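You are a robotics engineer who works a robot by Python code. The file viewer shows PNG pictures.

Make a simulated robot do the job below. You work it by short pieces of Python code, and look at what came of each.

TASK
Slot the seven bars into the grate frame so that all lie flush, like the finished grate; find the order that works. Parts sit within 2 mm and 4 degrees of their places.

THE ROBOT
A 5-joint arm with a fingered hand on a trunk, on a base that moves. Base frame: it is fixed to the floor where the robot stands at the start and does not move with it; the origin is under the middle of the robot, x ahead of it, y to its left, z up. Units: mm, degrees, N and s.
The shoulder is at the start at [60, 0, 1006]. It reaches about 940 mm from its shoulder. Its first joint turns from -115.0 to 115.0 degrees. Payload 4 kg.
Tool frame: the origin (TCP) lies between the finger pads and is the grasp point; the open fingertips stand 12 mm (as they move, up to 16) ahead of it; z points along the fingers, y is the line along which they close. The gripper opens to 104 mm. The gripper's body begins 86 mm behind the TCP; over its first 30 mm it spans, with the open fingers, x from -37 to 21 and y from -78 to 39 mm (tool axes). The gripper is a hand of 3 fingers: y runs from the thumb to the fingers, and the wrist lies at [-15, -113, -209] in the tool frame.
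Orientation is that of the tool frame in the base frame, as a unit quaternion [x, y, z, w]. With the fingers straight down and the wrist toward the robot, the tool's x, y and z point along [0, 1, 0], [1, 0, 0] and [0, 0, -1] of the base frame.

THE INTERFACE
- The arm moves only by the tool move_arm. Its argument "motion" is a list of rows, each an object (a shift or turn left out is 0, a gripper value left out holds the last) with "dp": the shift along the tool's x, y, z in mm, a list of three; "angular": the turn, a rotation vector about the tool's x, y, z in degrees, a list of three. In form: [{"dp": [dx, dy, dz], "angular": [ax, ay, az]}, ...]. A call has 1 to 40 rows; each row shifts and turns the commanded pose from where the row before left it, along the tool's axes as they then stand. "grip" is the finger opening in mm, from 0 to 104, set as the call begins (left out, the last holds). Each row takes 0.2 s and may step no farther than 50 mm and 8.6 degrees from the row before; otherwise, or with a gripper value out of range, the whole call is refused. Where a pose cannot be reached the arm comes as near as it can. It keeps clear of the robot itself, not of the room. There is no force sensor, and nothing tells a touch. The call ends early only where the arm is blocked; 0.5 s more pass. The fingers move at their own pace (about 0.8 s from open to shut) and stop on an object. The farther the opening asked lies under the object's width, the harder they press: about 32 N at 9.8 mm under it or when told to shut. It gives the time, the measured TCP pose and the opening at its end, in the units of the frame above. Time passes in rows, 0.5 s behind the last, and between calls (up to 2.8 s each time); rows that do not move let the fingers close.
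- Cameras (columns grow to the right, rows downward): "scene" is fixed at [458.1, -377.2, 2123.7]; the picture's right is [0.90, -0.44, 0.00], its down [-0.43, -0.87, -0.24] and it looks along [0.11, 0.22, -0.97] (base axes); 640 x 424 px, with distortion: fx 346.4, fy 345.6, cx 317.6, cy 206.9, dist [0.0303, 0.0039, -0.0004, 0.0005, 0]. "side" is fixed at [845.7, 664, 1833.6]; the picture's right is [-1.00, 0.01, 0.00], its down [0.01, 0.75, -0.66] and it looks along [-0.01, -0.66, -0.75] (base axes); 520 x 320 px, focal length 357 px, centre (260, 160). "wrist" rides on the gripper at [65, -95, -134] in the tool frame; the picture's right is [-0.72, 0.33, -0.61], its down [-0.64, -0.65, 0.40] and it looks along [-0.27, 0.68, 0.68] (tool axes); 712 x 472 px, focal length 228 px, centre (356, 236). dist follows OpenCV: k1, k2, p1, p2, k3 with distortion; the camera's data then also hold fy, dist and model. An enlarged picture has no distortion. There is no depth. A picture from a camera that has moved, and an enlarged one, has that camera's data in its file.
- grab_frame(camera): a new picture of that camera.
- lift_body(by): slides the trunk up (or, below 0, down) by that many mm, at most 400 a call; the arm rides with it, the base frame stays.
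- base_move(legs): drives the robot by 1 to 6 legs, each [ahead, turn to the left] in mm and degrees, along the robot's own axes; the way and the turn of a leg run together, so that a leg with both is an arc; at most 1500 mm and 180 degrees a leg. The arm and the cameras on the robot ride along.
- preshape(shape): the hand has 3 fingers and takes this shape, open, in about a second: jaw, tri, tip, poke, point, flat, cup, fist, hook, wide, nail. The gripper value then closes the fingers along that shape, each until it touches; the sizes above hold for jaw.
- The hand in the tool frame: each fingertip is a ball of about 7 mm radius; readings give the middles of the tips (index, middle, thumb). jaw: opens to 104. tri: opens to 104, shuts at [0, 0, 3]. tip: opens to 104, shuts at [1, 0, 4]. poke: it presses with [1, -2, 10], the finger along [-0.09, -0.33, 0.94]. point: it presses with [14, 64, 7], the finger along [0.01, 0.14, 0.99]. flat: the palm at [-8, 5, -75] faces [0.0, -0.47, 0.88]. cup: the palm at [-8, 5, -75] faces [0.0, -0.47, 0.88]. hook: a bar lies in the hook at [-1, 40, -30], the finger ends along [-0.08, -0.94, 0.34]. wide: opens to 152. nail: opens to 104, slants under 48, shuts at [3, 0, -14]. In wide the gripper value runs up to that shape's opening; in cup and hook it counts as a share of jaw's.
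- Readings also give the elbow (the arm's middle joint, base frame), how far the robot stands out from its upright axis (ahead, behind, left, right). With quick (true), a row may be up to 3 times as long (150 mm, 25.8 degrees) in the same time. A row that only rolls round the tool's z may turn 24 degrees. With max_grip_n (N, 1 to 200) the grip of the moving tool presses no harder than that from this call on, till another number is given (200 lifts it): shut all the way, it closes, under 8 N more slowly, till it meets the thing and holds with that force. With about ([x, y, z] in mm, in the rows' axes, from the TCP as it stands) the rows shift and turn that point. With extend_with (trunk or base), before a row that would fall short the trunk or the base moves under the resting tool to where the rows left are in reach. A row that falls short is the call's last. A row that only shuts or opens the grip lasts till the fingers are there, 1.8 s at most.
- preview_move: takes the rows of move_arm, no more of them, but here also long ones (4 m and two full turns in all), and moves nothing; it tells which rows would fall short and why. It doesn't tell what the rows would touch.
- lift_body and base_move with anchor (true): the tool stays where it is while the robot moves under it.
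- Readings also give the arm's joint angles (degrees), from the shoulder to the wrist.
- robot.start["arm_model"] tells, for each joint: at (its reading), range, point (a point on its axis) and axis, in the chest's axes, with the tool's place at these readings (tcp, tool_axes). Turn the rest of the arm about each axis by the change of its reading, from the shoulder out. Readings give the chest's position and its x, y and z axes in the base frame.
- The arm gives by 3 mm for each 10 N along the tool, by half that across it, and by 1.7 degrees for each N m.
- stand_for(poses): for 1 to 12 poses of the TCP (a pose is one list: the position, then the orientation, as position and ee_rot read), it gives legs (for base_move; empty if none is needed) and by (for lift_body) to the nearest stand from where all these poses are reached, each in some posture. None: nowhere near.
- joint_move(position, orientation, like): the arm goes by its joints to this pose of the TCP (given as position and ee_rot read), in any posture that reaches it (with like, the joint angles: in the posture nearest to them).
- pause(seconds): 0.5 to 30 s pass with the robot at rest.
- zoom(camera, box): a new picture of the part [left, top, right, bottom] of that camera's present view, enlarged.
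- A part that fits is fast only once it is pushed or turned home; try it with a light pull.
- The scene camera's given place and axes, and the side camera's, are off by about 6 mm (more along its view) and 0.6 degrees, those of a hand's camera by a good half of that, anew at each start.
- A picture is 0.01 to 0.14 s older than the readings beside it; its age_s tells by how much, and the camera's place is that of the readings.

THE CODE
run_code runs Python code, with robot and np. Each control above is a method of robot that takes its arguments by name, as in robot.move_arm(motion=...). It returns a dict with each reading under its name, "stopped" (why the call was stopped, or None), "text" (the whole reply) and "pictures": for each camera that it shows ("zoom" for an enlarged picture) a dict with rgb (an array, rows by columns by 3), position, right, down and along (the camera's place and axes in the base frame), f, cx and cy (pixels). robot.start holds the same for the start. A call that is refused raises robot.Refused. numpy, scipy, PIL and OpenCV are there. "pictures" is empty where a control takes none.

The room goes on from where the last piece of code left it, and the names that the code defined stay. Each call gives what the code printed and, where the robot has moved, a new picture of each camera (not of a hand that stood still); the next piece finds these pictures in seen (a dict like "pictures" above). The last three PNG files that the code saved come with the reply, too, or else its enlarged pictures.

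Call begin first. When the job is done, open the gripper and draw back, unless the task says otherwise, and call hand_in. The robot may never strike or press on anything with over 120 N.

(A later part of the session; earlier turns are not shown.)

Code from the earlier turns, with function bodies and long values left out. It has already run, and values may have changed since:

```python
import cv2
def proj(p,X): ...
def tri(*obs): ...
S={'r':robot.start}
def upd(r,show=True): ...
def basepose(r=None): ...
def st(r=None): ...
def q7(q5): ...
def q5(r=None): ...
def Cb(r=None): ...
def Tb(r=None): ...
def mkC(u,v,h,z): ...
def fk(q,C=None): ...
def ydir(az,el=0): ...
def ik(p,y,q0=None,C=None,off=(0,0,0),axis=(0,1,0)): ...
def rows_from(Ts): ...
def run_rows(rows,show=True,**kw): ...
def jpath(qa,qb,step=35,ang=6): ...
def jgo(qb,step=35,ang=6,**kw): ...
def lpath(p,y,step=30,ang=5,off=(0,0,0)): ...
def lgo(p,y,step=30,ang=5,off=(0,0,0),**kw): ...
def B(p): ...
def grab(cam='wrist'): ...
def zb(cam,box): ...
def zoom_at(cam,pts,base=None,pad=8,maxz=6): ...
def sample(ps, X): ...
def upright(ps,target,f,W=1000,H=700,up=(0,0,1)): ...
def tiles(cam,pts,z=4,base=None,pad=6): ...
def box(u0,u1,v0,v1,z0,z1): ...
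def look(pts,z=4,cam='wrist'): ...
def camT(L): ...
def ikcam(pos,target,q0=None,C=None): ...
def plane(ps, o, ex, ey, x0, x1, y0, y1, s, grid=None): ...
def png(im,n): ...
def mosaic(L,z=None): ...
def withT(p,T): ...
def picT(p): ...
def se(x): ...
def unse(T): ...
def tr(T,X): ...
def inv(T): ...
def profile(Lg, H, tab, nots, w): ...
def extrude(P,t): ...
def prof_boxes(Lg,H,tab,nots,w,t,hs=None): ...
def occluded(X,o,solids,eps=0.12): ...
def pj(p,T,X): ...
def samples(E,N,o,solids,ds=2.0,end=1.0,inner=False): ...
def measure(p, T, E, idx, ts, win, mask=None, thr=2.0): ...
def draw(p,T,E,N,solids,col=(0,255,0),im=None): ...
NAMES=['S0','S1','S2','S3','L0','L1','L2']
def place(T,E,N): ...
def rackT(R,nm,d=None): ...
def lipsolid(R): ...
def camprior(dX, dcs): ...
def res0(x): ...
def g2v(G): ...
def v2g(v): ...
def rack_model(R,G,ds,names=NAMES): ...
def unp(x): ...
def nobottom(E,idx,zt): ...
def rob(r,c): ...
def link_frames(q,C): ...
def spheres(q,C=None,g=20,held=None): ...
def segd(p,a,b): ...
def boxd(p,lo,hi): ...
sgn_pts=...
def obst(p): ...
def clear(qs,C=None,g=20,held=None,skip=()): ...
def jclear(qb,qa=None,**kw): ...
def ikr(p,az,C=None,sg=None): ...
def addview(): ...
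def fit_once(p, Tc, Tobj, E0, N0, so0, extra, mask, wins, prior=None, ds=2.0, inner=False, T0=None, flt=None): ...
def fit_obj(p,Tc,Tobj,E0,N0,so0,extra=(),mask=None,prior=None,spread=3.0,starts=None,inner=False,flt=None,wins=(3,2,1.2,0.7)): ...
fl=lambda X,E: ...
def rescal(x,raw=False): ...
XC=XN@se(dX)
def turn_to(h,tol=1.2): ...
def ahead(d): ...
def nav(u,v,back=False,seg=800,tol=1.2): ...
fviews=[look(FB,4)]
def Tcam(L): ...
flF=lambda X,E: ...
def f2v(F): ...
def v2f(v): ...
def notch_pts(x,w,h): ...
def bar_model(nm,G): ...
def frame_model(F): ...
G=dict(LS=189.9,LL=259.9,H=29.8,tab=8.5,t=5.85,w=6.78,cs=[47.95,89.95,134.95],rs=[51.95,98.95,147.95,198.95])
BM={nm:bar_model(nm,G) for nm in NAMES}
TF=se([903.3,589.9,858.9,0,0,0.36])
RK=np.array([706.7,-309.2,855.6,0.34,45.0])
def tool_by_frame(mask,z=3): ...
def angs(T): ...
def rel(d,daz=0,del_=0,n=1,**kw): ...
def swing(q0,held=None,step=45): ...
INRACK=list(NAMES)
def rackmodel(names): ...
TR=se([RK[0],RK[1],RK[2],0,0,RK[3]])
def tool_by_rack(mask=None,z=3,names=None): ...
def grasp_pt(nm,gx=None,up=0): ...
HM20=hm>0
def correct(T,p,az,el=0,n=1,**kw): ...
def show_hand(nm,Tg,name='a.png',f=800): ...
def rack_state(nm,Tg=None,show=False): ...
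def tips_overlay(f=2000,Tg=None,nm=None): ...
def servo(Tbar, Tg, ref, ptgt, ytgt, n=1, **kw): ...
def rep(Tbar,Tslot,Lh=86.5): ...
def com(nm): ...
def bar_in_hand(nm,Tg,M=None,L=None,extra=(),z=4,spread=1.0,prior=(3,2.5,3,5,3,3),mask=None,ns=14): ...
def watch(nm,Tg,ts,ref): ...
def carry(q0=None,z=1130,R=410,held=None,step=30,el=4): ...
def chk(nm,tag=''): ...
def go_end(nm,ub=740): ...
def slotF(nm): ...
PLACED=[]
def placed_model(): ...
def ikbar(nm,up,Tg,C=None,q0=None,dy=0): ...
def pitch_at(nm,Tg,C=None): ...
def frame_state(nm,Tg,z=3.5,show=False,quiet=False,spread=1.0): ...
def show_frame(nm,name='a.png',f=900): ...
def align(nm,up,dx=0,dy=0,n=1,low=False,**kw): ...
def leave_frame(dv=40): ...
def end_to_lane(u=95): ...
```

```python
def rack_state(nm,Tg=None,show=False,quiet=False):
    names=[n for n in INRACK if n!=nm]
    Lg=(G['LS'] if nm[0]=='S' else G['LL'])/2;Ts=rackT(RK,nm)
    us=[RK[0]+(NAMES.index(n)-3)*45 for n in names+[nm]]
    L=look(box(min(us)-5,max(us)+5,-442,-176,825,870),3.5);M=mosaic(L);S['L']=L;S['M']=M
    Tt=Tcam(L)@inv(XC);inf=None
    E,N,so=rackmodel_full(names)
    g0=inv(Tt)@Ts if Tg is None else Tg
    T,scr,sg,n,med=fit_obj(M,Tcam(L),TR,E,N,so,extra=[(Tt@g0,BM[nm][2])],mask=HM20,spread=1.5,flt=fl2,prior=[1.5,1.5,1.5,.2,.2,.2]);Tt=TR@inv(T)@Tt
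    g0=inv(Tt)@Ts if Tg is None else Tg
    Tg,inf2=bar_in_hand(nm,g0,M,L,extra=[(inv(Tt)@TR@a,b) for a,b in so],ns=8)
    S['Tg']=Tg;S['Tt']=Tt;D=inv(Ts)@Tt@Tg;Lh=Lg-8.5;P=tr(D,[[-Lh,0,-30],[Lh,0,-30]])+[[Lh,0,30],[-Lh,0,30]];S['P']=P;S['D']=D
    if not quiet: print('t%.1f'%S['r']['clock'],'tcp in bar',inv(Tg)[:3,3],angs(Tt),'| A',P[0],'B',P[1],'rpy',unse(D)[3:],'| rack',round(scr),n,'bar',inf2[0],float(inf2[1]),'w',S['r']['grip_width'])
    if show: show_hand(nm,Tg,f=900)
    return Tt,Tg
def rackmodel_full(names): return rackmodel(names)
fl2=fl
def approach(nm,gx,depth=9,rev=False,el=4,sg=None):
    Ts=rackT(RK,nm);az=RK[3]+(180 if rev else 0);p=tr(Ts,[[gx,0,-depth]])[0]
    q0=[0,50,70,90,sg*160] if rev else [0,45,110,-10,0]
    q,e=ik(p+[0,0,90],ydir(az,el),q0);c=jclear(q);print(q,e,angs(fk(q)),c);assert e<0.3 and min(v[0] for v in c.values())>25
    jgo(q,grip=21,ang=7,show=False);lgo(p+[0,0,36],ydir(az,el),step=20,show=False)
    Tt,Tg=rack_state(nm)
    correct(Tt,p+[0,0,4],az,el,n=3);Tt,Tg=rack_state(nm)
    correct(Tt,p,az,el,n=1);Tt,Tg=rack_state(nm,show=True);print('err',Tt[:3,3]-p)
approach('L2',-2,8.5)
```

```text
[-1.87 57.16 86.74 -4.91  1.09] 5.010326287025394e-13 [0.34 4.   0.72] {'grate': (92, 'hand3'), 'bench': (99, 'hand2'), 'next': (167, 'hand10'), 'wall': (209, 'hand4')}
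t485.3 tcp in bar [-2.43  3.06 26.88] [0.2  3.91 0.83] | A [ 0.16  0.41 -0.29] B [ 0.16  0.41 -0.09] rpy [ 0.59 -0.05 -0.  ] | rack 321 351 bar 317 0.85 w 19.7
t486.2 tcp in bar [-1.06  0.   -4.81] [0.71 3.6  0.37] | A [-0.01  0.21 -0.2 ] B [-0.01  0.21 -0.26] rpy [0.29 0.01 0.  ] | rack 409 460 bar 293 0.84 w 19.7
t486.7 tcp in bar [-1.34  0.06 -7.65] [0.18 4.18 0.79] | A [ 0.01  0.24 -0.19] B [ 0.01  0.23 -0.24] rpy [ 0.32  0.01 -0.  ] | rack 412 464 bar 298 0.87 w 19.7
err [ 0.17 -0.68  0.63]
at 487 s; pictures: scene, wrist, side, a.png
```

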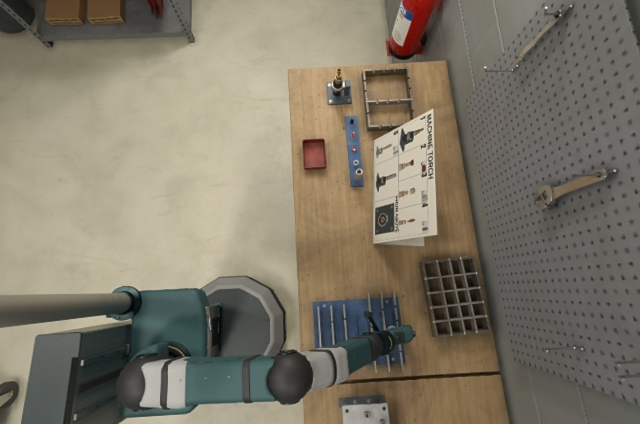

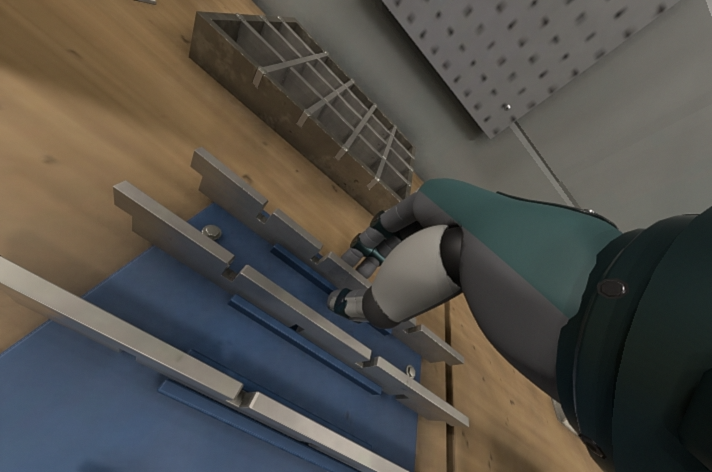

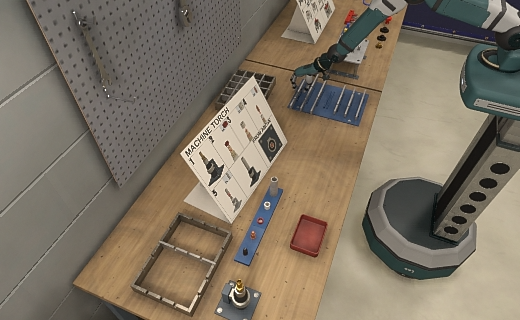

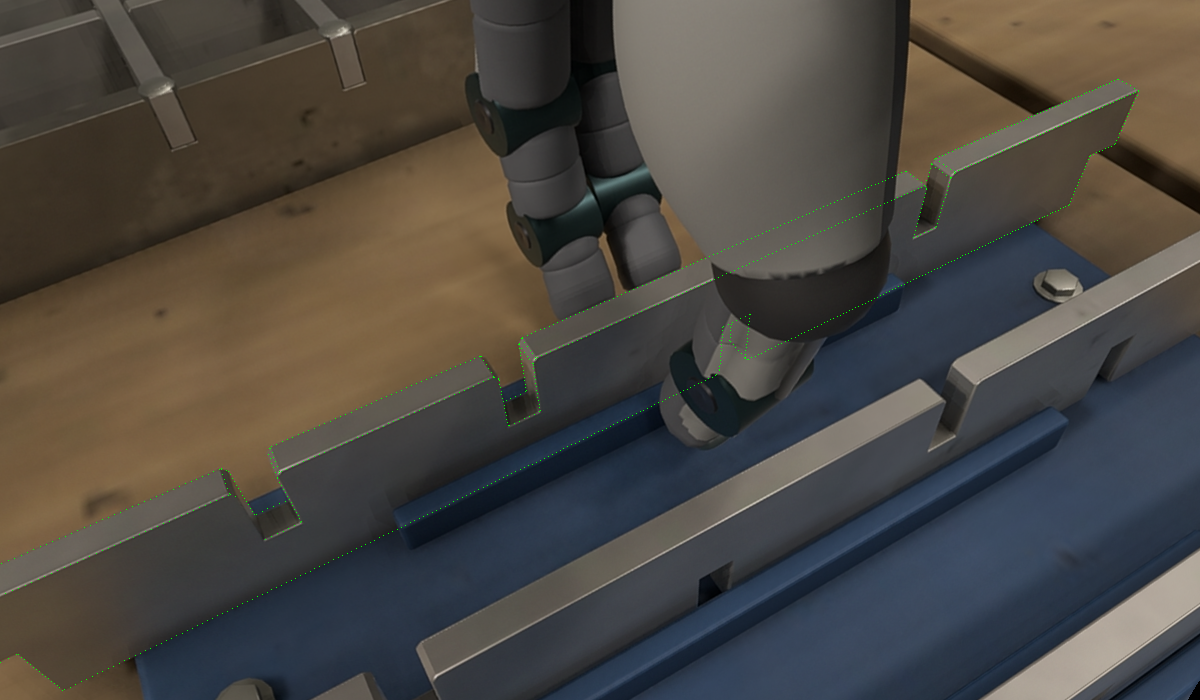

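```python
def grip_lift(nm,N=12):
    upd(robot.move_arm(motion=[{}]*6,grip=0,max_grip_n=N),False);rack_state(nm,S['Tg']);S['Tg0']=S['Tg'].copy();print(S['r']['fingertips'])
    rel([0,0,5],n=2);rack_state(nm,S['Tg'])
    if S['P'][:,2].mean()<2.5: print('does not follow');return False
    rel([0,0,9],n=2);rack_state(nm,S['Tg']);return True
rel([0,0.6,-1.0])
if grip_lift('L2'):
    S['Tg']=watch('L2',S['Tg'],[2,3,5,5],S['Tg0']);show_hand('L2',S['Tg'],f=750)
```

```text
t489.3 tcp in bar [-2.26  0.28 -9.05] [0.14 4.19 0.85] | A [-0.05  0.21 -0.19] B [-0.05  0.17 -0.1 ] rpy [ 1.15 -0.02 -0.01] | rack 406 451 bar 302 0.86 w 0.0
[[7.3, 6.9, 4.7], [-10.8, 8.9, 4.3], [0.0, -8.2, 3.0]]
t490.1 tcp in bar [-2.14  0.38 -8.52] [0.16 4.23 0.85] | A [ 0.28 -0.48  0.52] B [ 0.26 -0.6   3.64] rpy [ 2.16 -0.74 -0.02] | rack 419 472 bar 310 0.87 w 0.0
does not follow
at 490 s; pictures: scene, wrist, side, 1042_zoom.png, 1043_zoom.png, 1044_zoom.png
```

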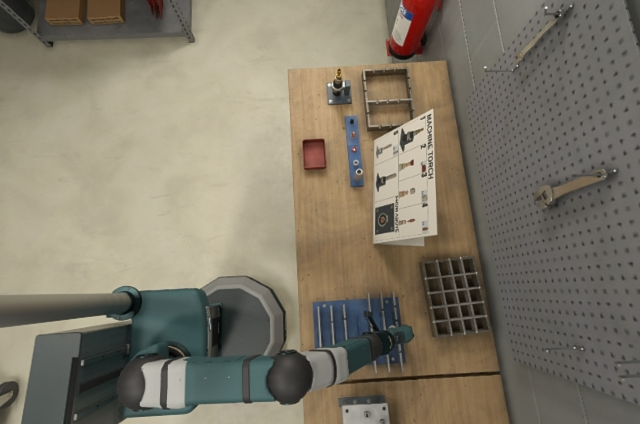

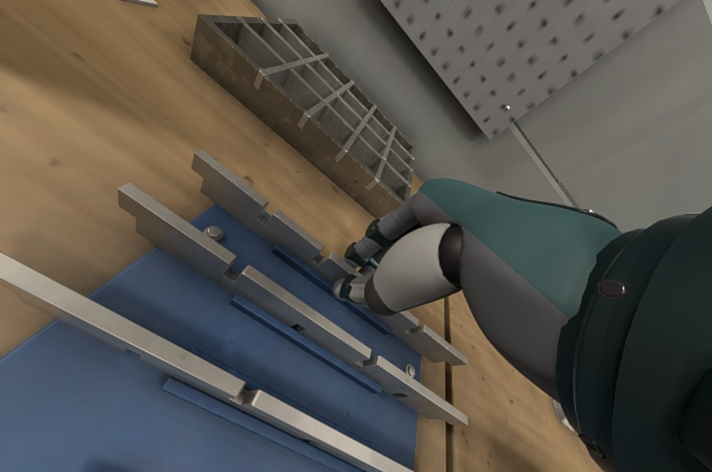

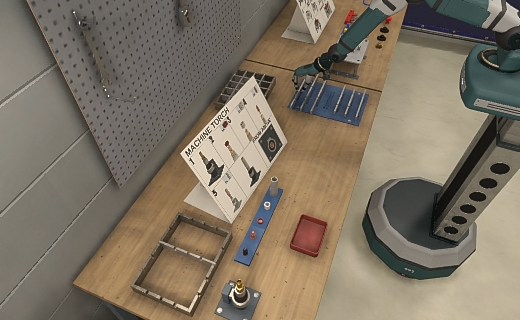

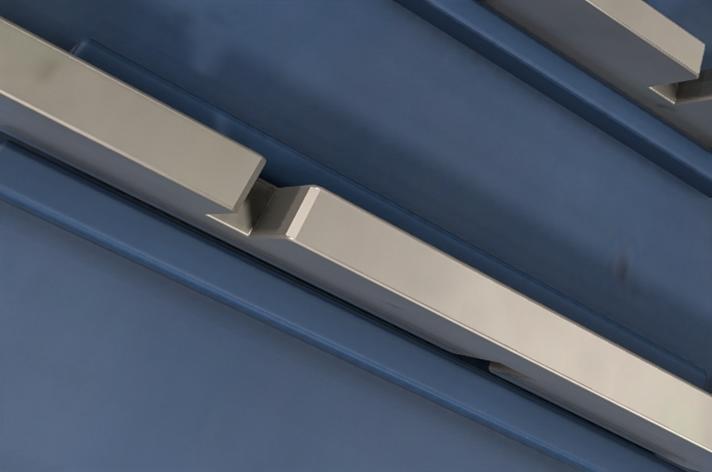

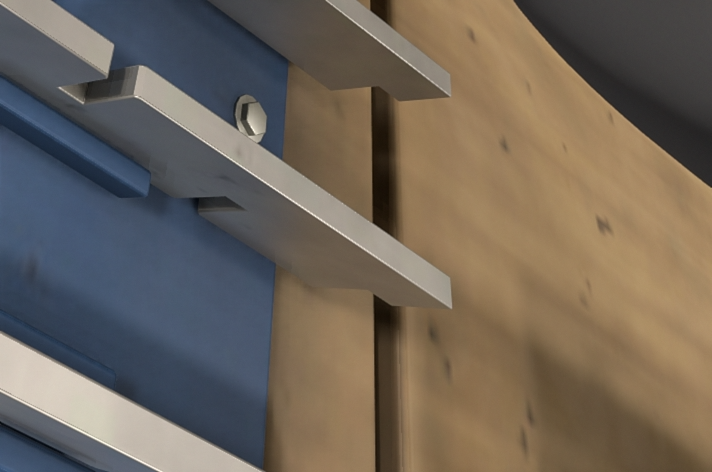

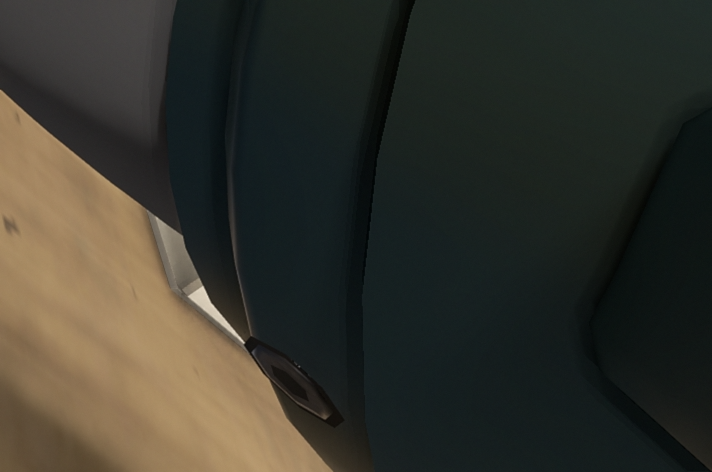

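```python
rel([0,0,11],n=2);rack_state('L2',S['Tg'])
S['Tg']=watch('L2',S['Tg'],[2,3,5,5],S['Tg0']);show_hand('L2',S['Tg'],f=750)
```

```text
t490.9 tcp in bar [-2.32  0.58 -8.45] [0.18 4.19 0.81] | A [ 0.27 -7.05 14.97] B [-0.05  4.88 11.44] rpy [0.79 0.85 2.81] | rack 335 363 bar 333 0.86 w 0.0
492.9 [ 0.22 -0.09 -0.69 -0.41  0.88  2.96] 0.9 0.0 [[7.3, 6.9, 4.7], [-10.8, 8.9, 4.3], [0.1, -10.2, 3.3]]
495.9 [ 0.24 -0.19 -0.66 -0.3   0.65  2.53] 0.9 0.0 [[7.3, 6.9, 4.7], [-10.8, 8.9, 4.3], [0.1, -10.2, 3.3]]
500.9 [ 0.23 -0.19 -0.66 -0.31  0.65  2.52] 0.9 0.0 [[7.3, 6.9, 4.7], [-10.8, 8.9, 4.3], [0.1, -10.2, 3.3]]
505.9 [ 0.24 -0.19 -0.66 -0.31  0.66  2.53] 0.91 0.0 [[7.3, 6.9, 4.7], [-10.8, 8.9, 4.3], [0.1, -10.2, 3.3]]
at 506 s; pictures: scene, wrist, side, a.png
```

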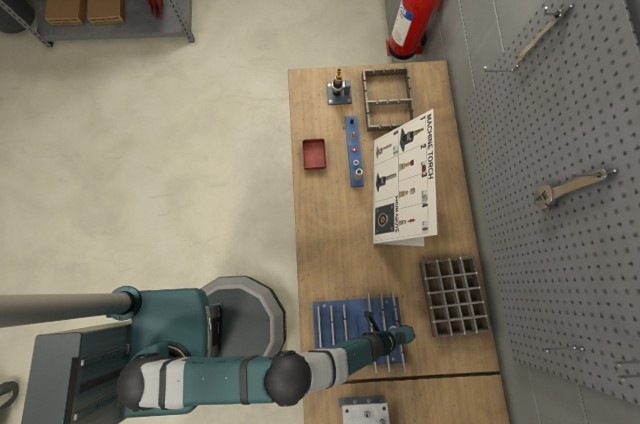

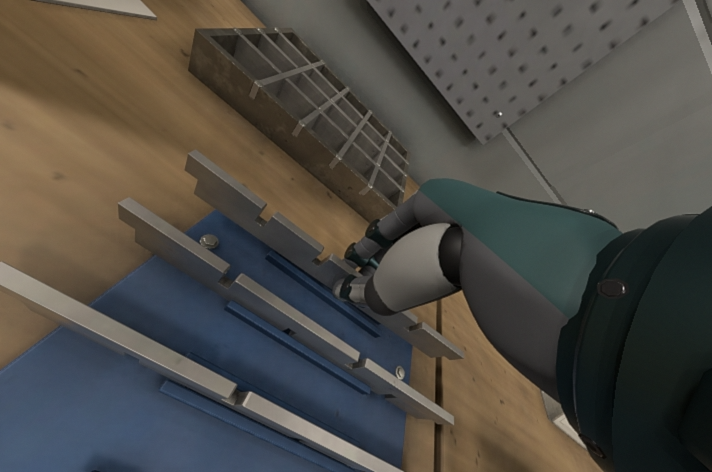

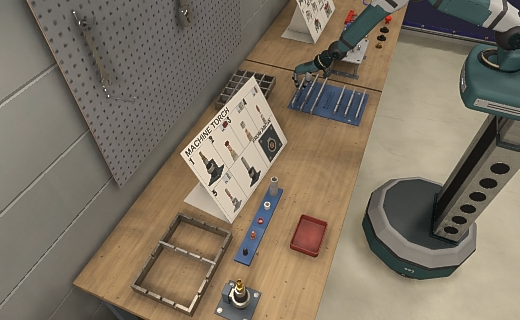

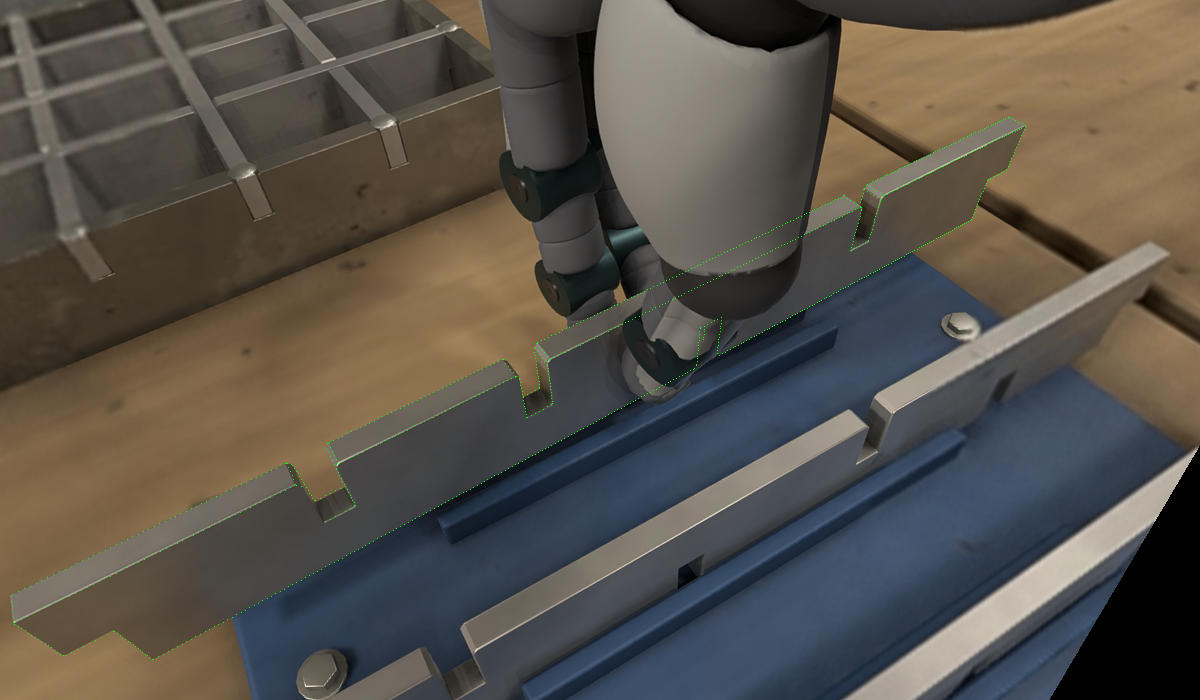

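```python
INRACK.remove('L2')
rel([0,0,70],n=5);carry(0,held=130);chk('L2','carry')
for v in (540,560,580,600,620): print(v,pitch_at('L2',S['Tg'],mkC(120,v,0,1250)))
pa=withT(fviews[0]['ps'][0],Tcam(fviews[0]));pb=withT(fviews[4]['ps'][0],Tcam(fviews[4]))
X,e=tri((pa,(320,230)),(pb,(344,379)));print('torch tip',X,e)
print('sign corners',tri((pa,(297,12)),(pb,(430,133))),tri((pa,(294,168)),(pb,(329,241))),tri((pa,(241,110)),(pb,(313,162))))
ims=[]
for p_ in (pa,pb):
    im=p_['rgb'].copy()
    for x_,y_ in proj(p_,np.r_[sgn_pts[::3],[[697,638,z] for z in range(826,990,8)]]): cv2.circle(im,(int(x_),int(y_)),1,(0,255,0),-1)
    ims.append(im)
png(np.hstack(ims),'a.png')
```

```text
carry 510.0 hold [ 0.37 -0.47 -1.15 -0.04  2.36  2.26] 0.9 0.0
540 (np.float64(5.326091626445625), 3.3651812545193464e-13, array([-2.5 , 71.05, 67.74,  1.14,  5.95]))
560 (np.float64(4.096095579055918), 4.888272996768455e-13, array([-1.04, 70.92, 67.96,  1.09,  4.04]))
580 (np.float64(2.866425496836562), 3.8693266777504696e-13, array([ 0.42, 70.85, 68.03,  1.08,  2.12]))
600 (np.float64(1.6365147047911128), 2.217552464826962e-13, array([ 1.89, 70.86, 67.96,  1.11,  0.21]))
620 (np.float64(0.40579607150309993), 3.4979521892037204e-13, array([ 3.35, 70.94, 67.74,  1.18, -1.7 ]))
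torch tip [697.84 640.15 981.78] [1.3, 1.3]
sign corners (array([ 978.97,  414.94, 1086.93]), [0.5, 0.5]) (array([836.15, 418.48, 827.67]), [0.9, 0.9]) (array([1014.48,  415.42,  836.42]), [1.1, 1.1])
at 510 s; pictures: scene, wrist, side, a.png
```

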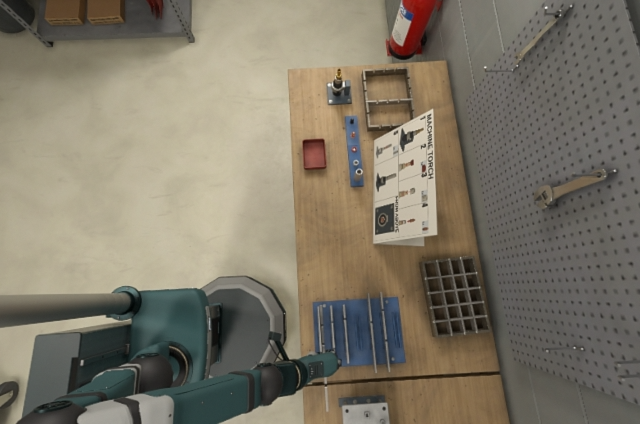

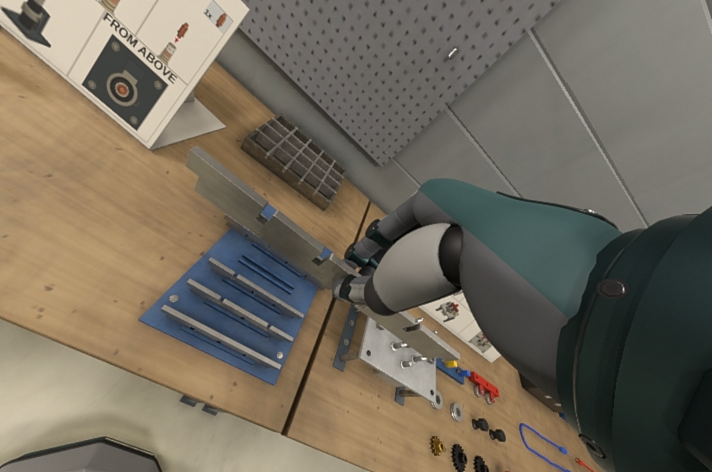

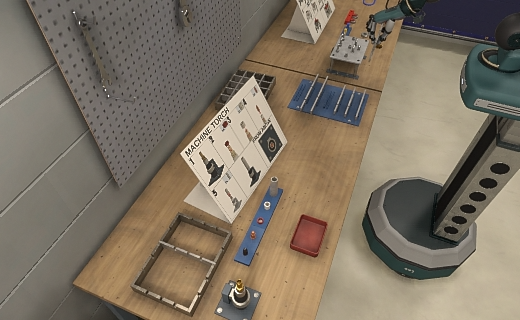

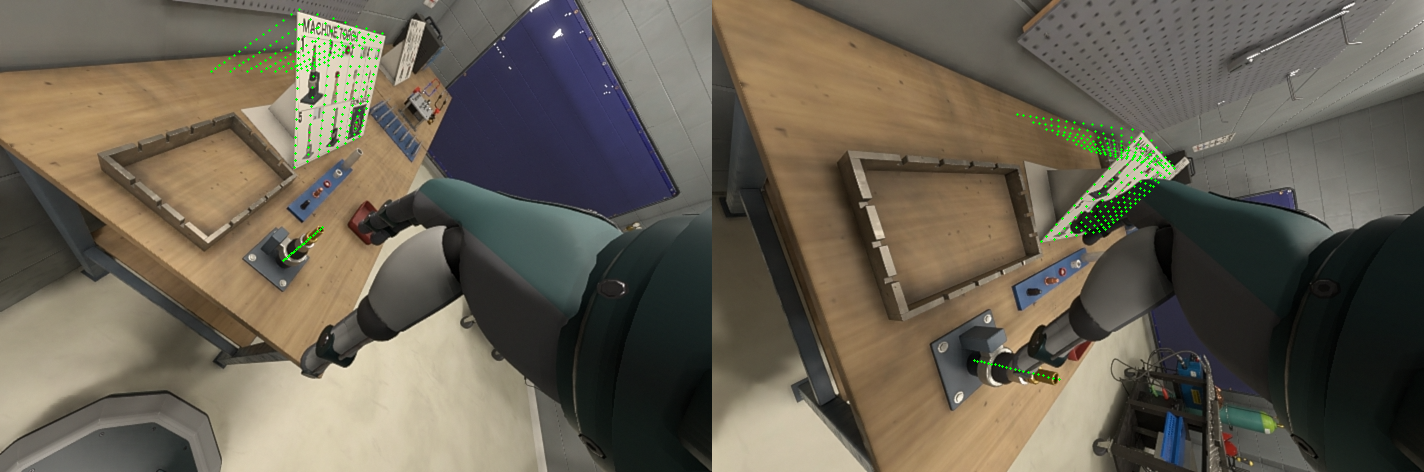

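```python
sgn_pts=np.array([(1-s)*((1-t)*np.array(a)+t*np.array(b))+s*((1-t)*np.array([980,416,1088.])+t*np.array([938,-16,1088.])) for a,b in(([830,420,820],[785,0,820]),([1030,418,820],[985,-20,820])) for s in np.linspace(0,1,22) for t in np.linspace(0,1,30)])
def best_v(nm,u=120,want=0.0):
    vs=np.array([540,600,660.]);ps=[pitch_at(nm,S['Tg'],mkC(u,v,0,1250))[0] for v in vs];k=np.polyfit(ps,vs,1);return float(np.polyval(k,want))
def go_front(nm,u=120):
    turn_to(90,2);v=best_v(nm,u);print('aim v',v)
    nav(u,v-60,seg=900,tol=1.5);chk(nm,'near');v=best_v(nm,u);print('aim v',v)
    b=basepose();ahead((v-b[1])/np.sin(np.radians(b[2])));turn_to(0,2.5);chk(nm,'stand');st();print(pitch_at(nm,S['Tg']))
go_front('L2')
```

```text
aim v 626.5473172350984
  at [119.83 101.6   88.91]
  at [125.98 564.93  89.46]
near 519.5 hold [ 0.67 -0.16 -1.11 -0.46  2.79  3.23] 0.92 0.0
aim v 645.3042026717143
stand 525.0 hold [ 0.74 -0.05 -1.13 -0.38  2.95  3.57] 0.9 0.0
t 525.0 stop None tcp [ 597.24  678.82 1129.5 ] yaz 0.96 yel 3.85 xel 0.58 grip 0.0 base [126.7  646.93   1.97] cz 1250.0 q [0.3, -0.3, 142.5, -3.1, 0.9]
(np.float64(0.15006707999455235), 3.545173207588835e-13, array([ 7.58, 70.08, 69.84, -0.48, -2.95]))
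at 525 s; pictures: scene, wrist, side, 1119_zoom.png, 1120_zoom.png, 1121_zoom.png
```

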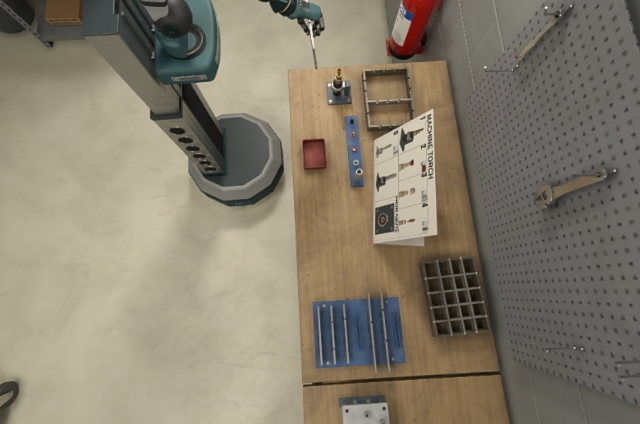

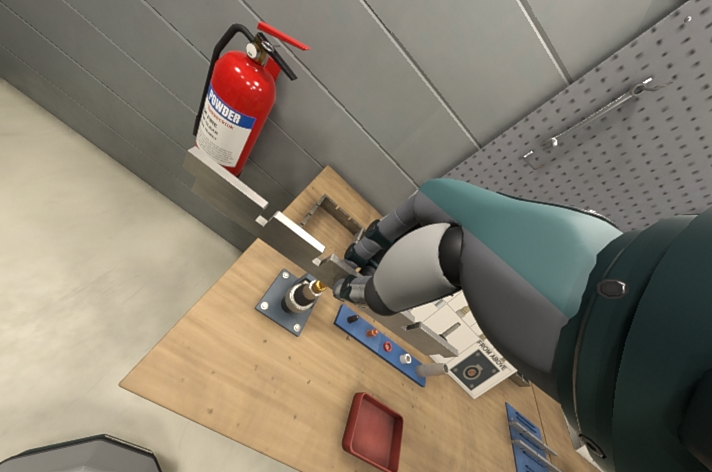

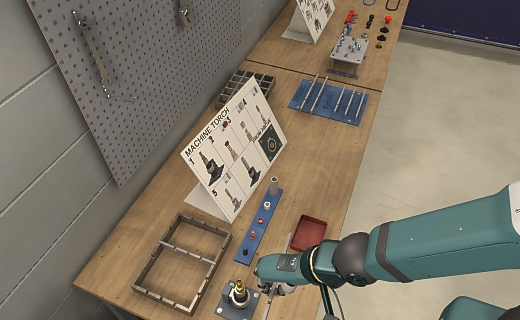

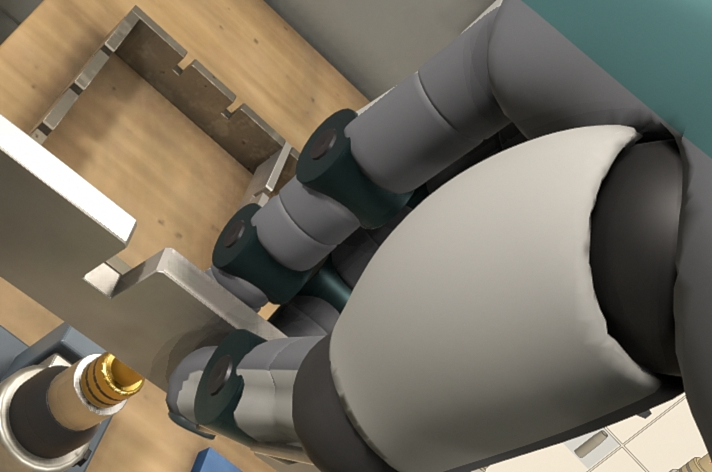

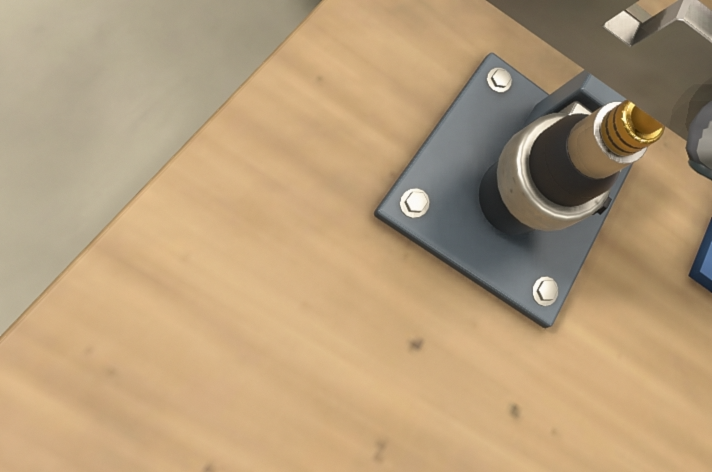

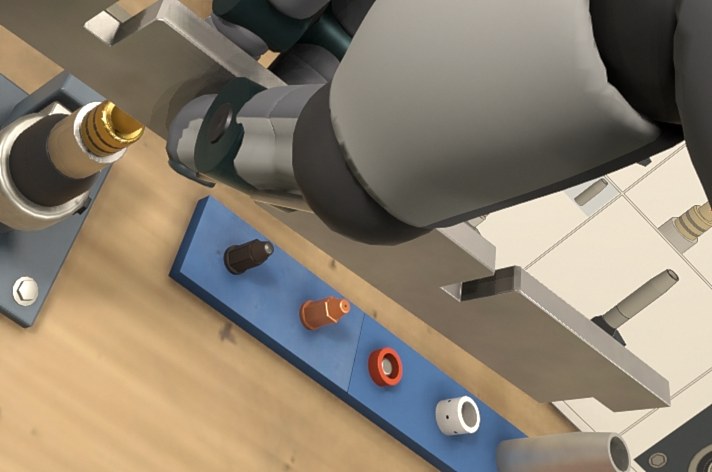

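```python
def ikbar(nm,up,Tg,C=None,q0=None,dy=0,dx=0):
    Ts=TF@slotF(nm);return ik(tr(Ts,[[dx,dy,-30+up]])[0],Ts[:3,1],q0,C,off=tr(Tg,[[0,0,-30]])[0],axis=Tg[:3,1])
def gobar(nm,up,step=25,minc=20,**k):
    q,e=ikbar(nm,up,S['Tg'],**k);c=jclear(q,held=(85 if nm[0]=='S' else 115));print(up,q,round(e,2),c)
    assert e<0.3 and min(v[0] for v in c.values())>minc;jgo(q,step=step,show=False)
q,e=ikbar('L2',0,S['Tg']);print(clear([q]))
gobar('L2',235,dx=-20);gobar('L2',150,dx=-8);gobar('L2',70,step=20,minc=15)
frame_state('L2',S['Tg'],show=True);
```

```text
{'bench': (13, 'hand2'), 'torch': (43, 'fore'), 'parts': (76, 'hand10'), 'sign': (135, 'hand10')}
235 [ 6.11 46.66 77.36 15.52 -1.02] 0.0 {'sign': (88, 'bar'), 'torch': (112, 'bar'), 'wall': (195, 'bar'), 'parts': (202, 'bar')}
150 [ 7.03 55.22 76.82  7.45 -2.18] 0.0 {'sign': (55, 'bar'), 'torch': (135, 'hand5'), 'parts': (138, 'bar'), 'bench': (144, 'bar')}
70 [ 7.61 64.77 73.05  1.61 -2.95] 0.0 {'sign': (39, 'bar'), 'bench': (63, 'bar'), 'torch': (83, 'hand12'), 'parts': (101, 'bar')}
t531.3 A [-2.58  4.97 72.44] B [-2.72  3.15 64.36] rpy [-0.22  1.91 -0.43] | frame 479 540 bar 333 0.88 | tool [-3.39  3.3  -1.93] w 0.0
at 531 s; pictures: scene, wrist, side, a.png
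```

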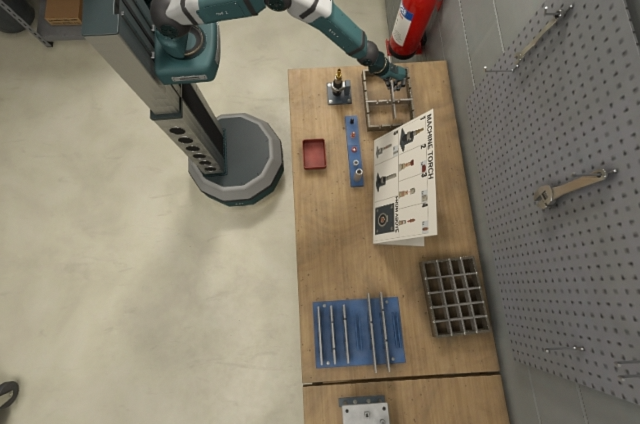

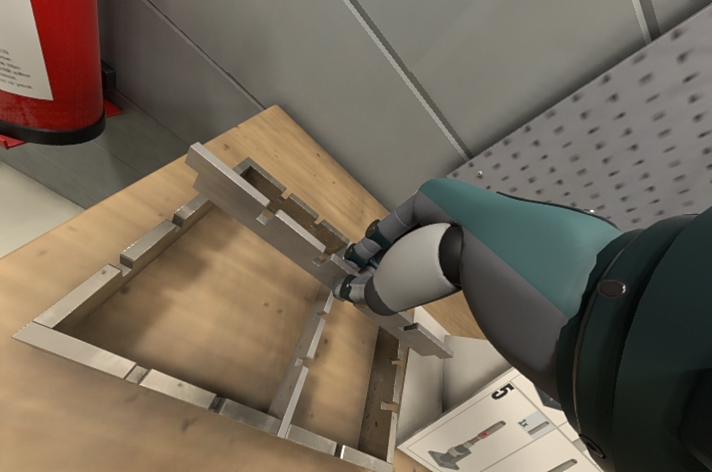

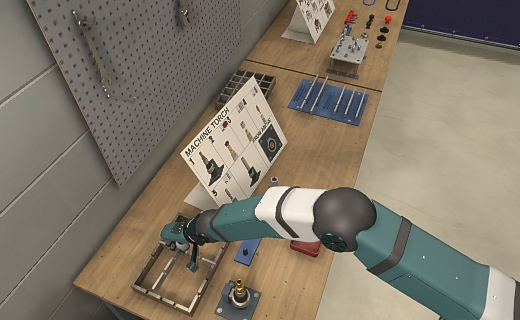

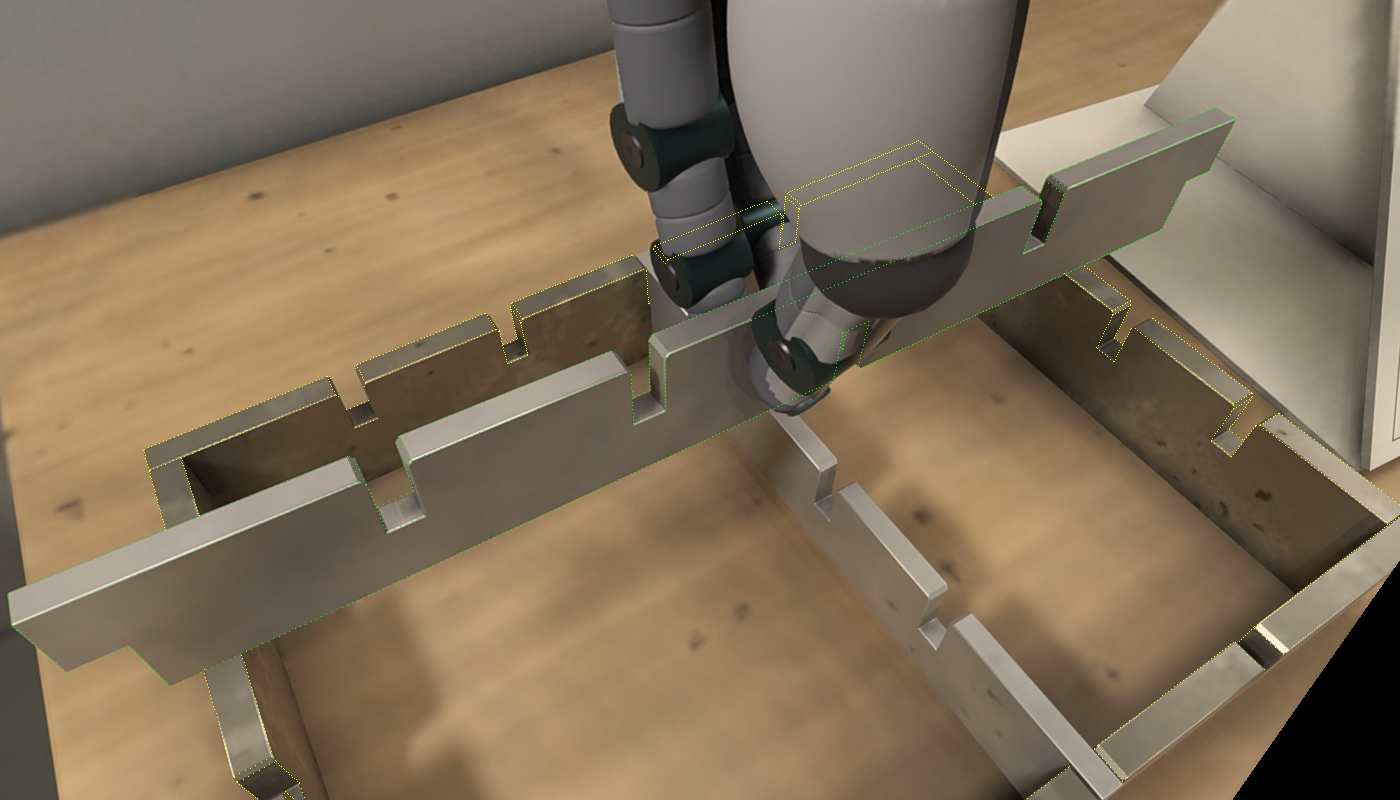

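```python
align('L2',45,n=2,low=True);frame_state('L2',S['Tg'])
align('L2',32,n=2,low=True);frame_state('L2',S['Tg'],show=True);
```

```text
t532.2 A [-0.17 -0.01 51.49] B [-0.26  0.26 45.18] rpy [0.11 1.49 0.06] | frame 614 769 bar 338 0.89 | tool [-2.92  3.66 -2.44] w 0.0
t533.7 A [ 1.35 -1.27 38.31] B [ 1.26 -1.43 31.77] rpy [ 0.03  1.54 -0.04] | frame 610 785 bar 343 0.91 | tool [-2.98  3.61 -2.51] w 0.0
at 534 s; pictures: scene, wrist, side, a.png
```

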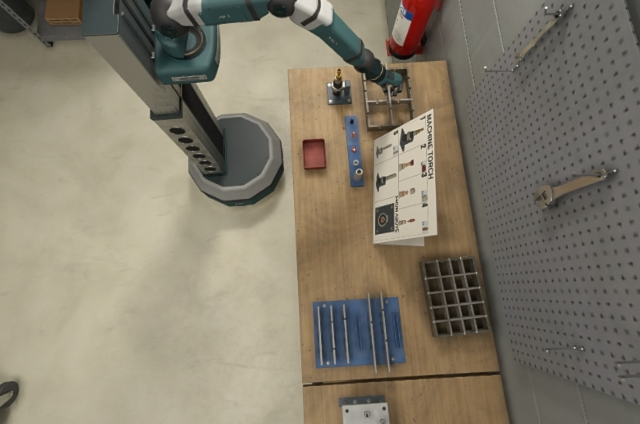

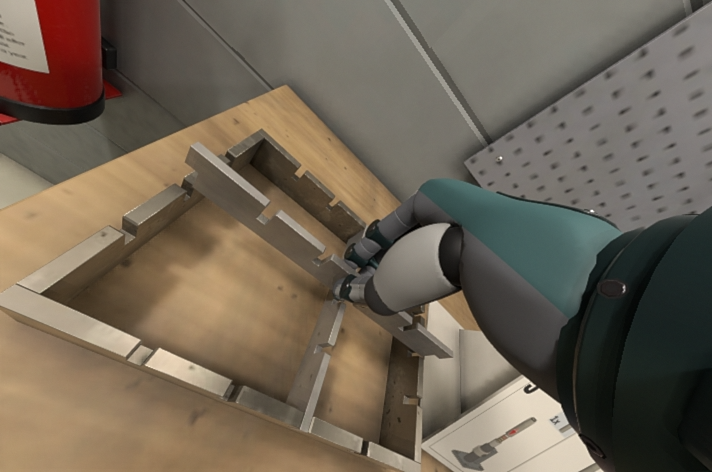

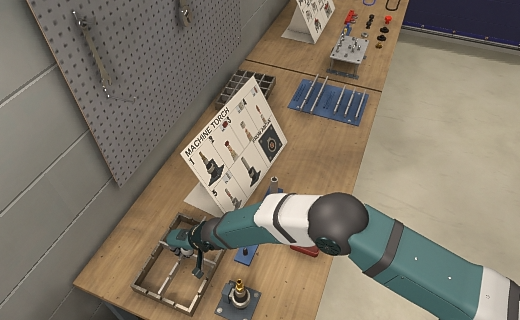

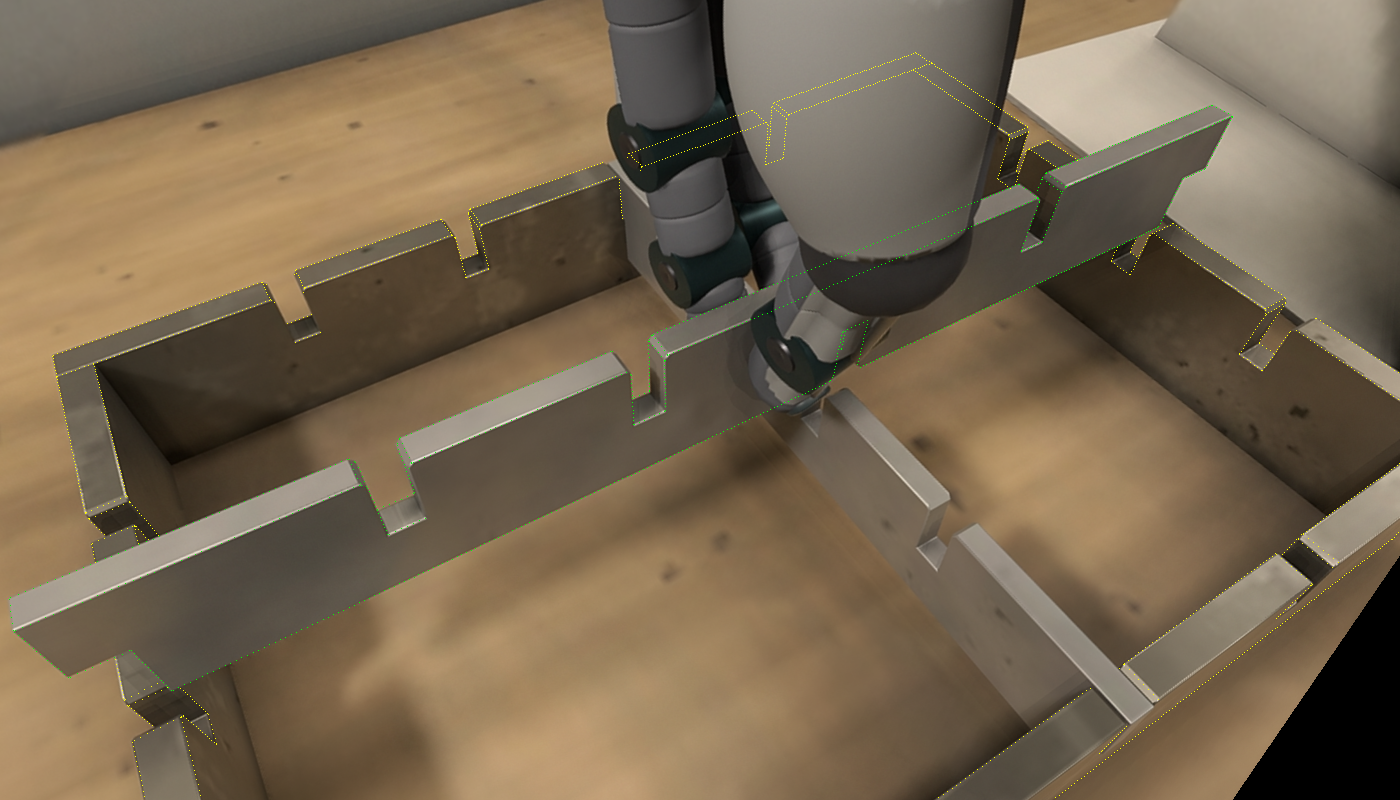

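```python
st()
def settle(nm,up,tolx=0.45,toly=0.55,tries=5,dx=0,dy=0,low=True,gain=1.0):
    for i in range(tries):
        P=S['P']
        if abs(P[:,0].mean()-dx)<tolx and np.abs(P[:,1]-dy).max()<toly and abs(unse(S['D'])[3])<1.0: return True
        align(nm,up,dx=dx,dy=dy,low=low);frame_state(nm,S['Tg'])
    return False
print(settle('L2',31.5));st();show_frame('L2')
```

```text
t 533.7 stop None tcp [897.24 588.35 886.8 ] yaz -3.01 yel 3.79 xel -2.36 grip 0.0 base [126.64 646.8    2.  ] cz 1250.0 q [8.0, 68.8, 71.3, -1.0, -3.9]
t534.3 A [ 0.03  0.64 38.29] B [-0.09  0.93 30.78] rpy [0.05 1.77 0.07] | frame 641 767 bar 344 0.91 | tool [-2.9   3.59 -2.36] w 0.0
t534.9 A [-0.14 -0.59 39.  ] B [-0.27 -0.38 31.21] rpy [-0.55  1.84  0.06] | frame 644 776 bar 342 0.9 | tool [-2.89  3.02 -2.33] w 0.0
t535.7 A [ 0.54  0.24 39.52] B [ 0.43  0.12 32.37] rpy [ 0.19  1.69 -0.03] | frame 618 766 bar 345 0.91 | tool [-2.94  3.76 -2.39] w 0.0
t536.3 A [ 0.17  0.75 38.89] B [ 0.05  1.04 31.44] rpy [0.23 1.76 0.06] | frame 634 764 bar 345 0.91 | tool [-2.92  3.77 -2.36] w 0.0
t536.9 A [ 0.09 -3.46 38.35] B [-0.04  2.34 32.91] rpy [-0.25  1.28  1.37] | frame 637 780 bar 337 0.9 | tool [-2.92  3.26 -2.33] w 0.0
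False
t 536.9 stop None tcp [898.05 591.3  887.5 ] yaz -2.85 yel 3.47 xel -2.44 grip 0.0 base [126.7  646.93   2.  ] cz 1250.0 q [7.9, 68.8, 71.0, -0.4, -3.7]
at 537 s; pictures: scene, wrist, side, a.png
```

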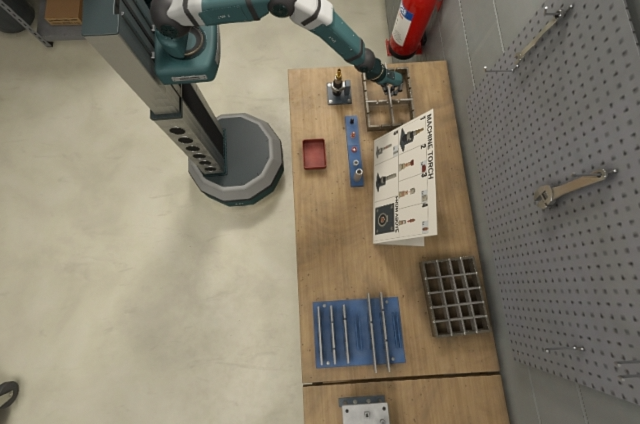

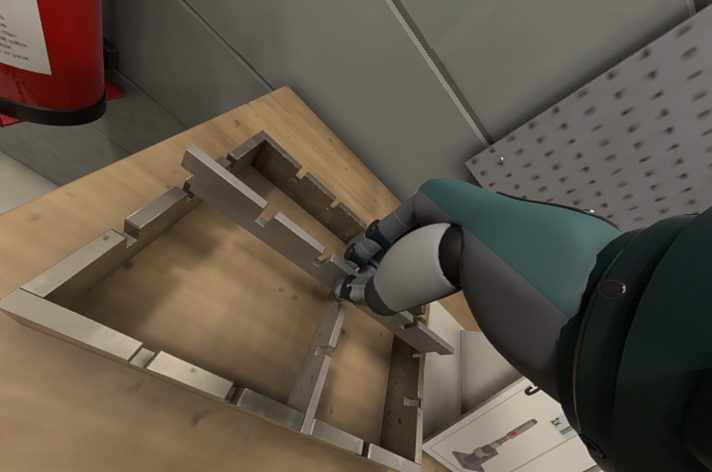

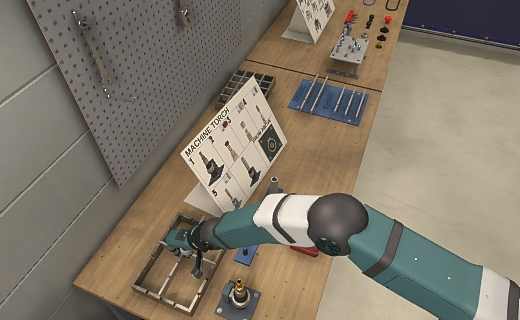

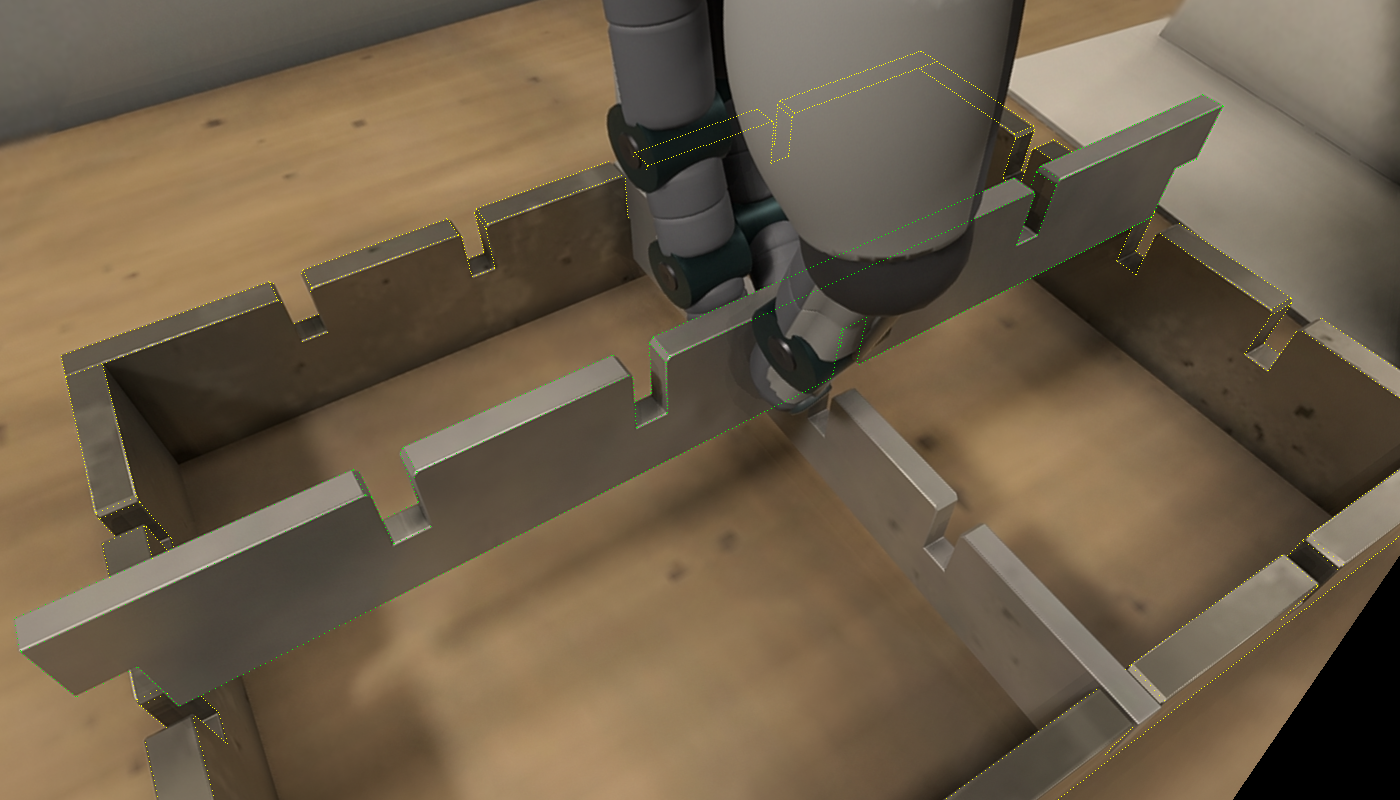

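```python
def ok_enter(P):
    x=abs(P[:,0].mean());y=np.abs(P[:,1]).max();return (x<1.2 and y<0.85) or (x<0.4 and y<1.5)
def enter(nm,tries=6):
    for i in range(tries):
        if ok_enter(S['P']) and S['P'][:,2].min()<35: break
        align(nm,32,low=True,n=1 if S['P'][:,2].min()<40 else 2);frame_state(nm,S['Tg'])
    else: return False
    P=S['P'];align(nm,24,dx=0.4*P[:,0].mean(),dy=0.4*P[:,1].mean(),n=2);frame_state(nm,S['Tg'])
    return S['P'][:,2].max()<29.5
print(enter('L2'));show_frame('L2')
```

```text
t537.4 A [-0.82 -0.04 42.93] B [-1.09 -0.68 31.44] rpy [-0.2   2.71 -0.15] | frame 656 762 bar 341 0.91 | tool [-4.35  3.22 -1.19] w 0.0
t538.3 A [-1.21 -0.72 30.11] B [-1.47 -0.14 18.81] rpy [0.31 2.67 0.13] | frame 645 787 bar 322 0.87 | tool [-4.44  3.77 -1.22] w 0.0
False
at 538 s; pictures: scene, wrist, side, a.png
```

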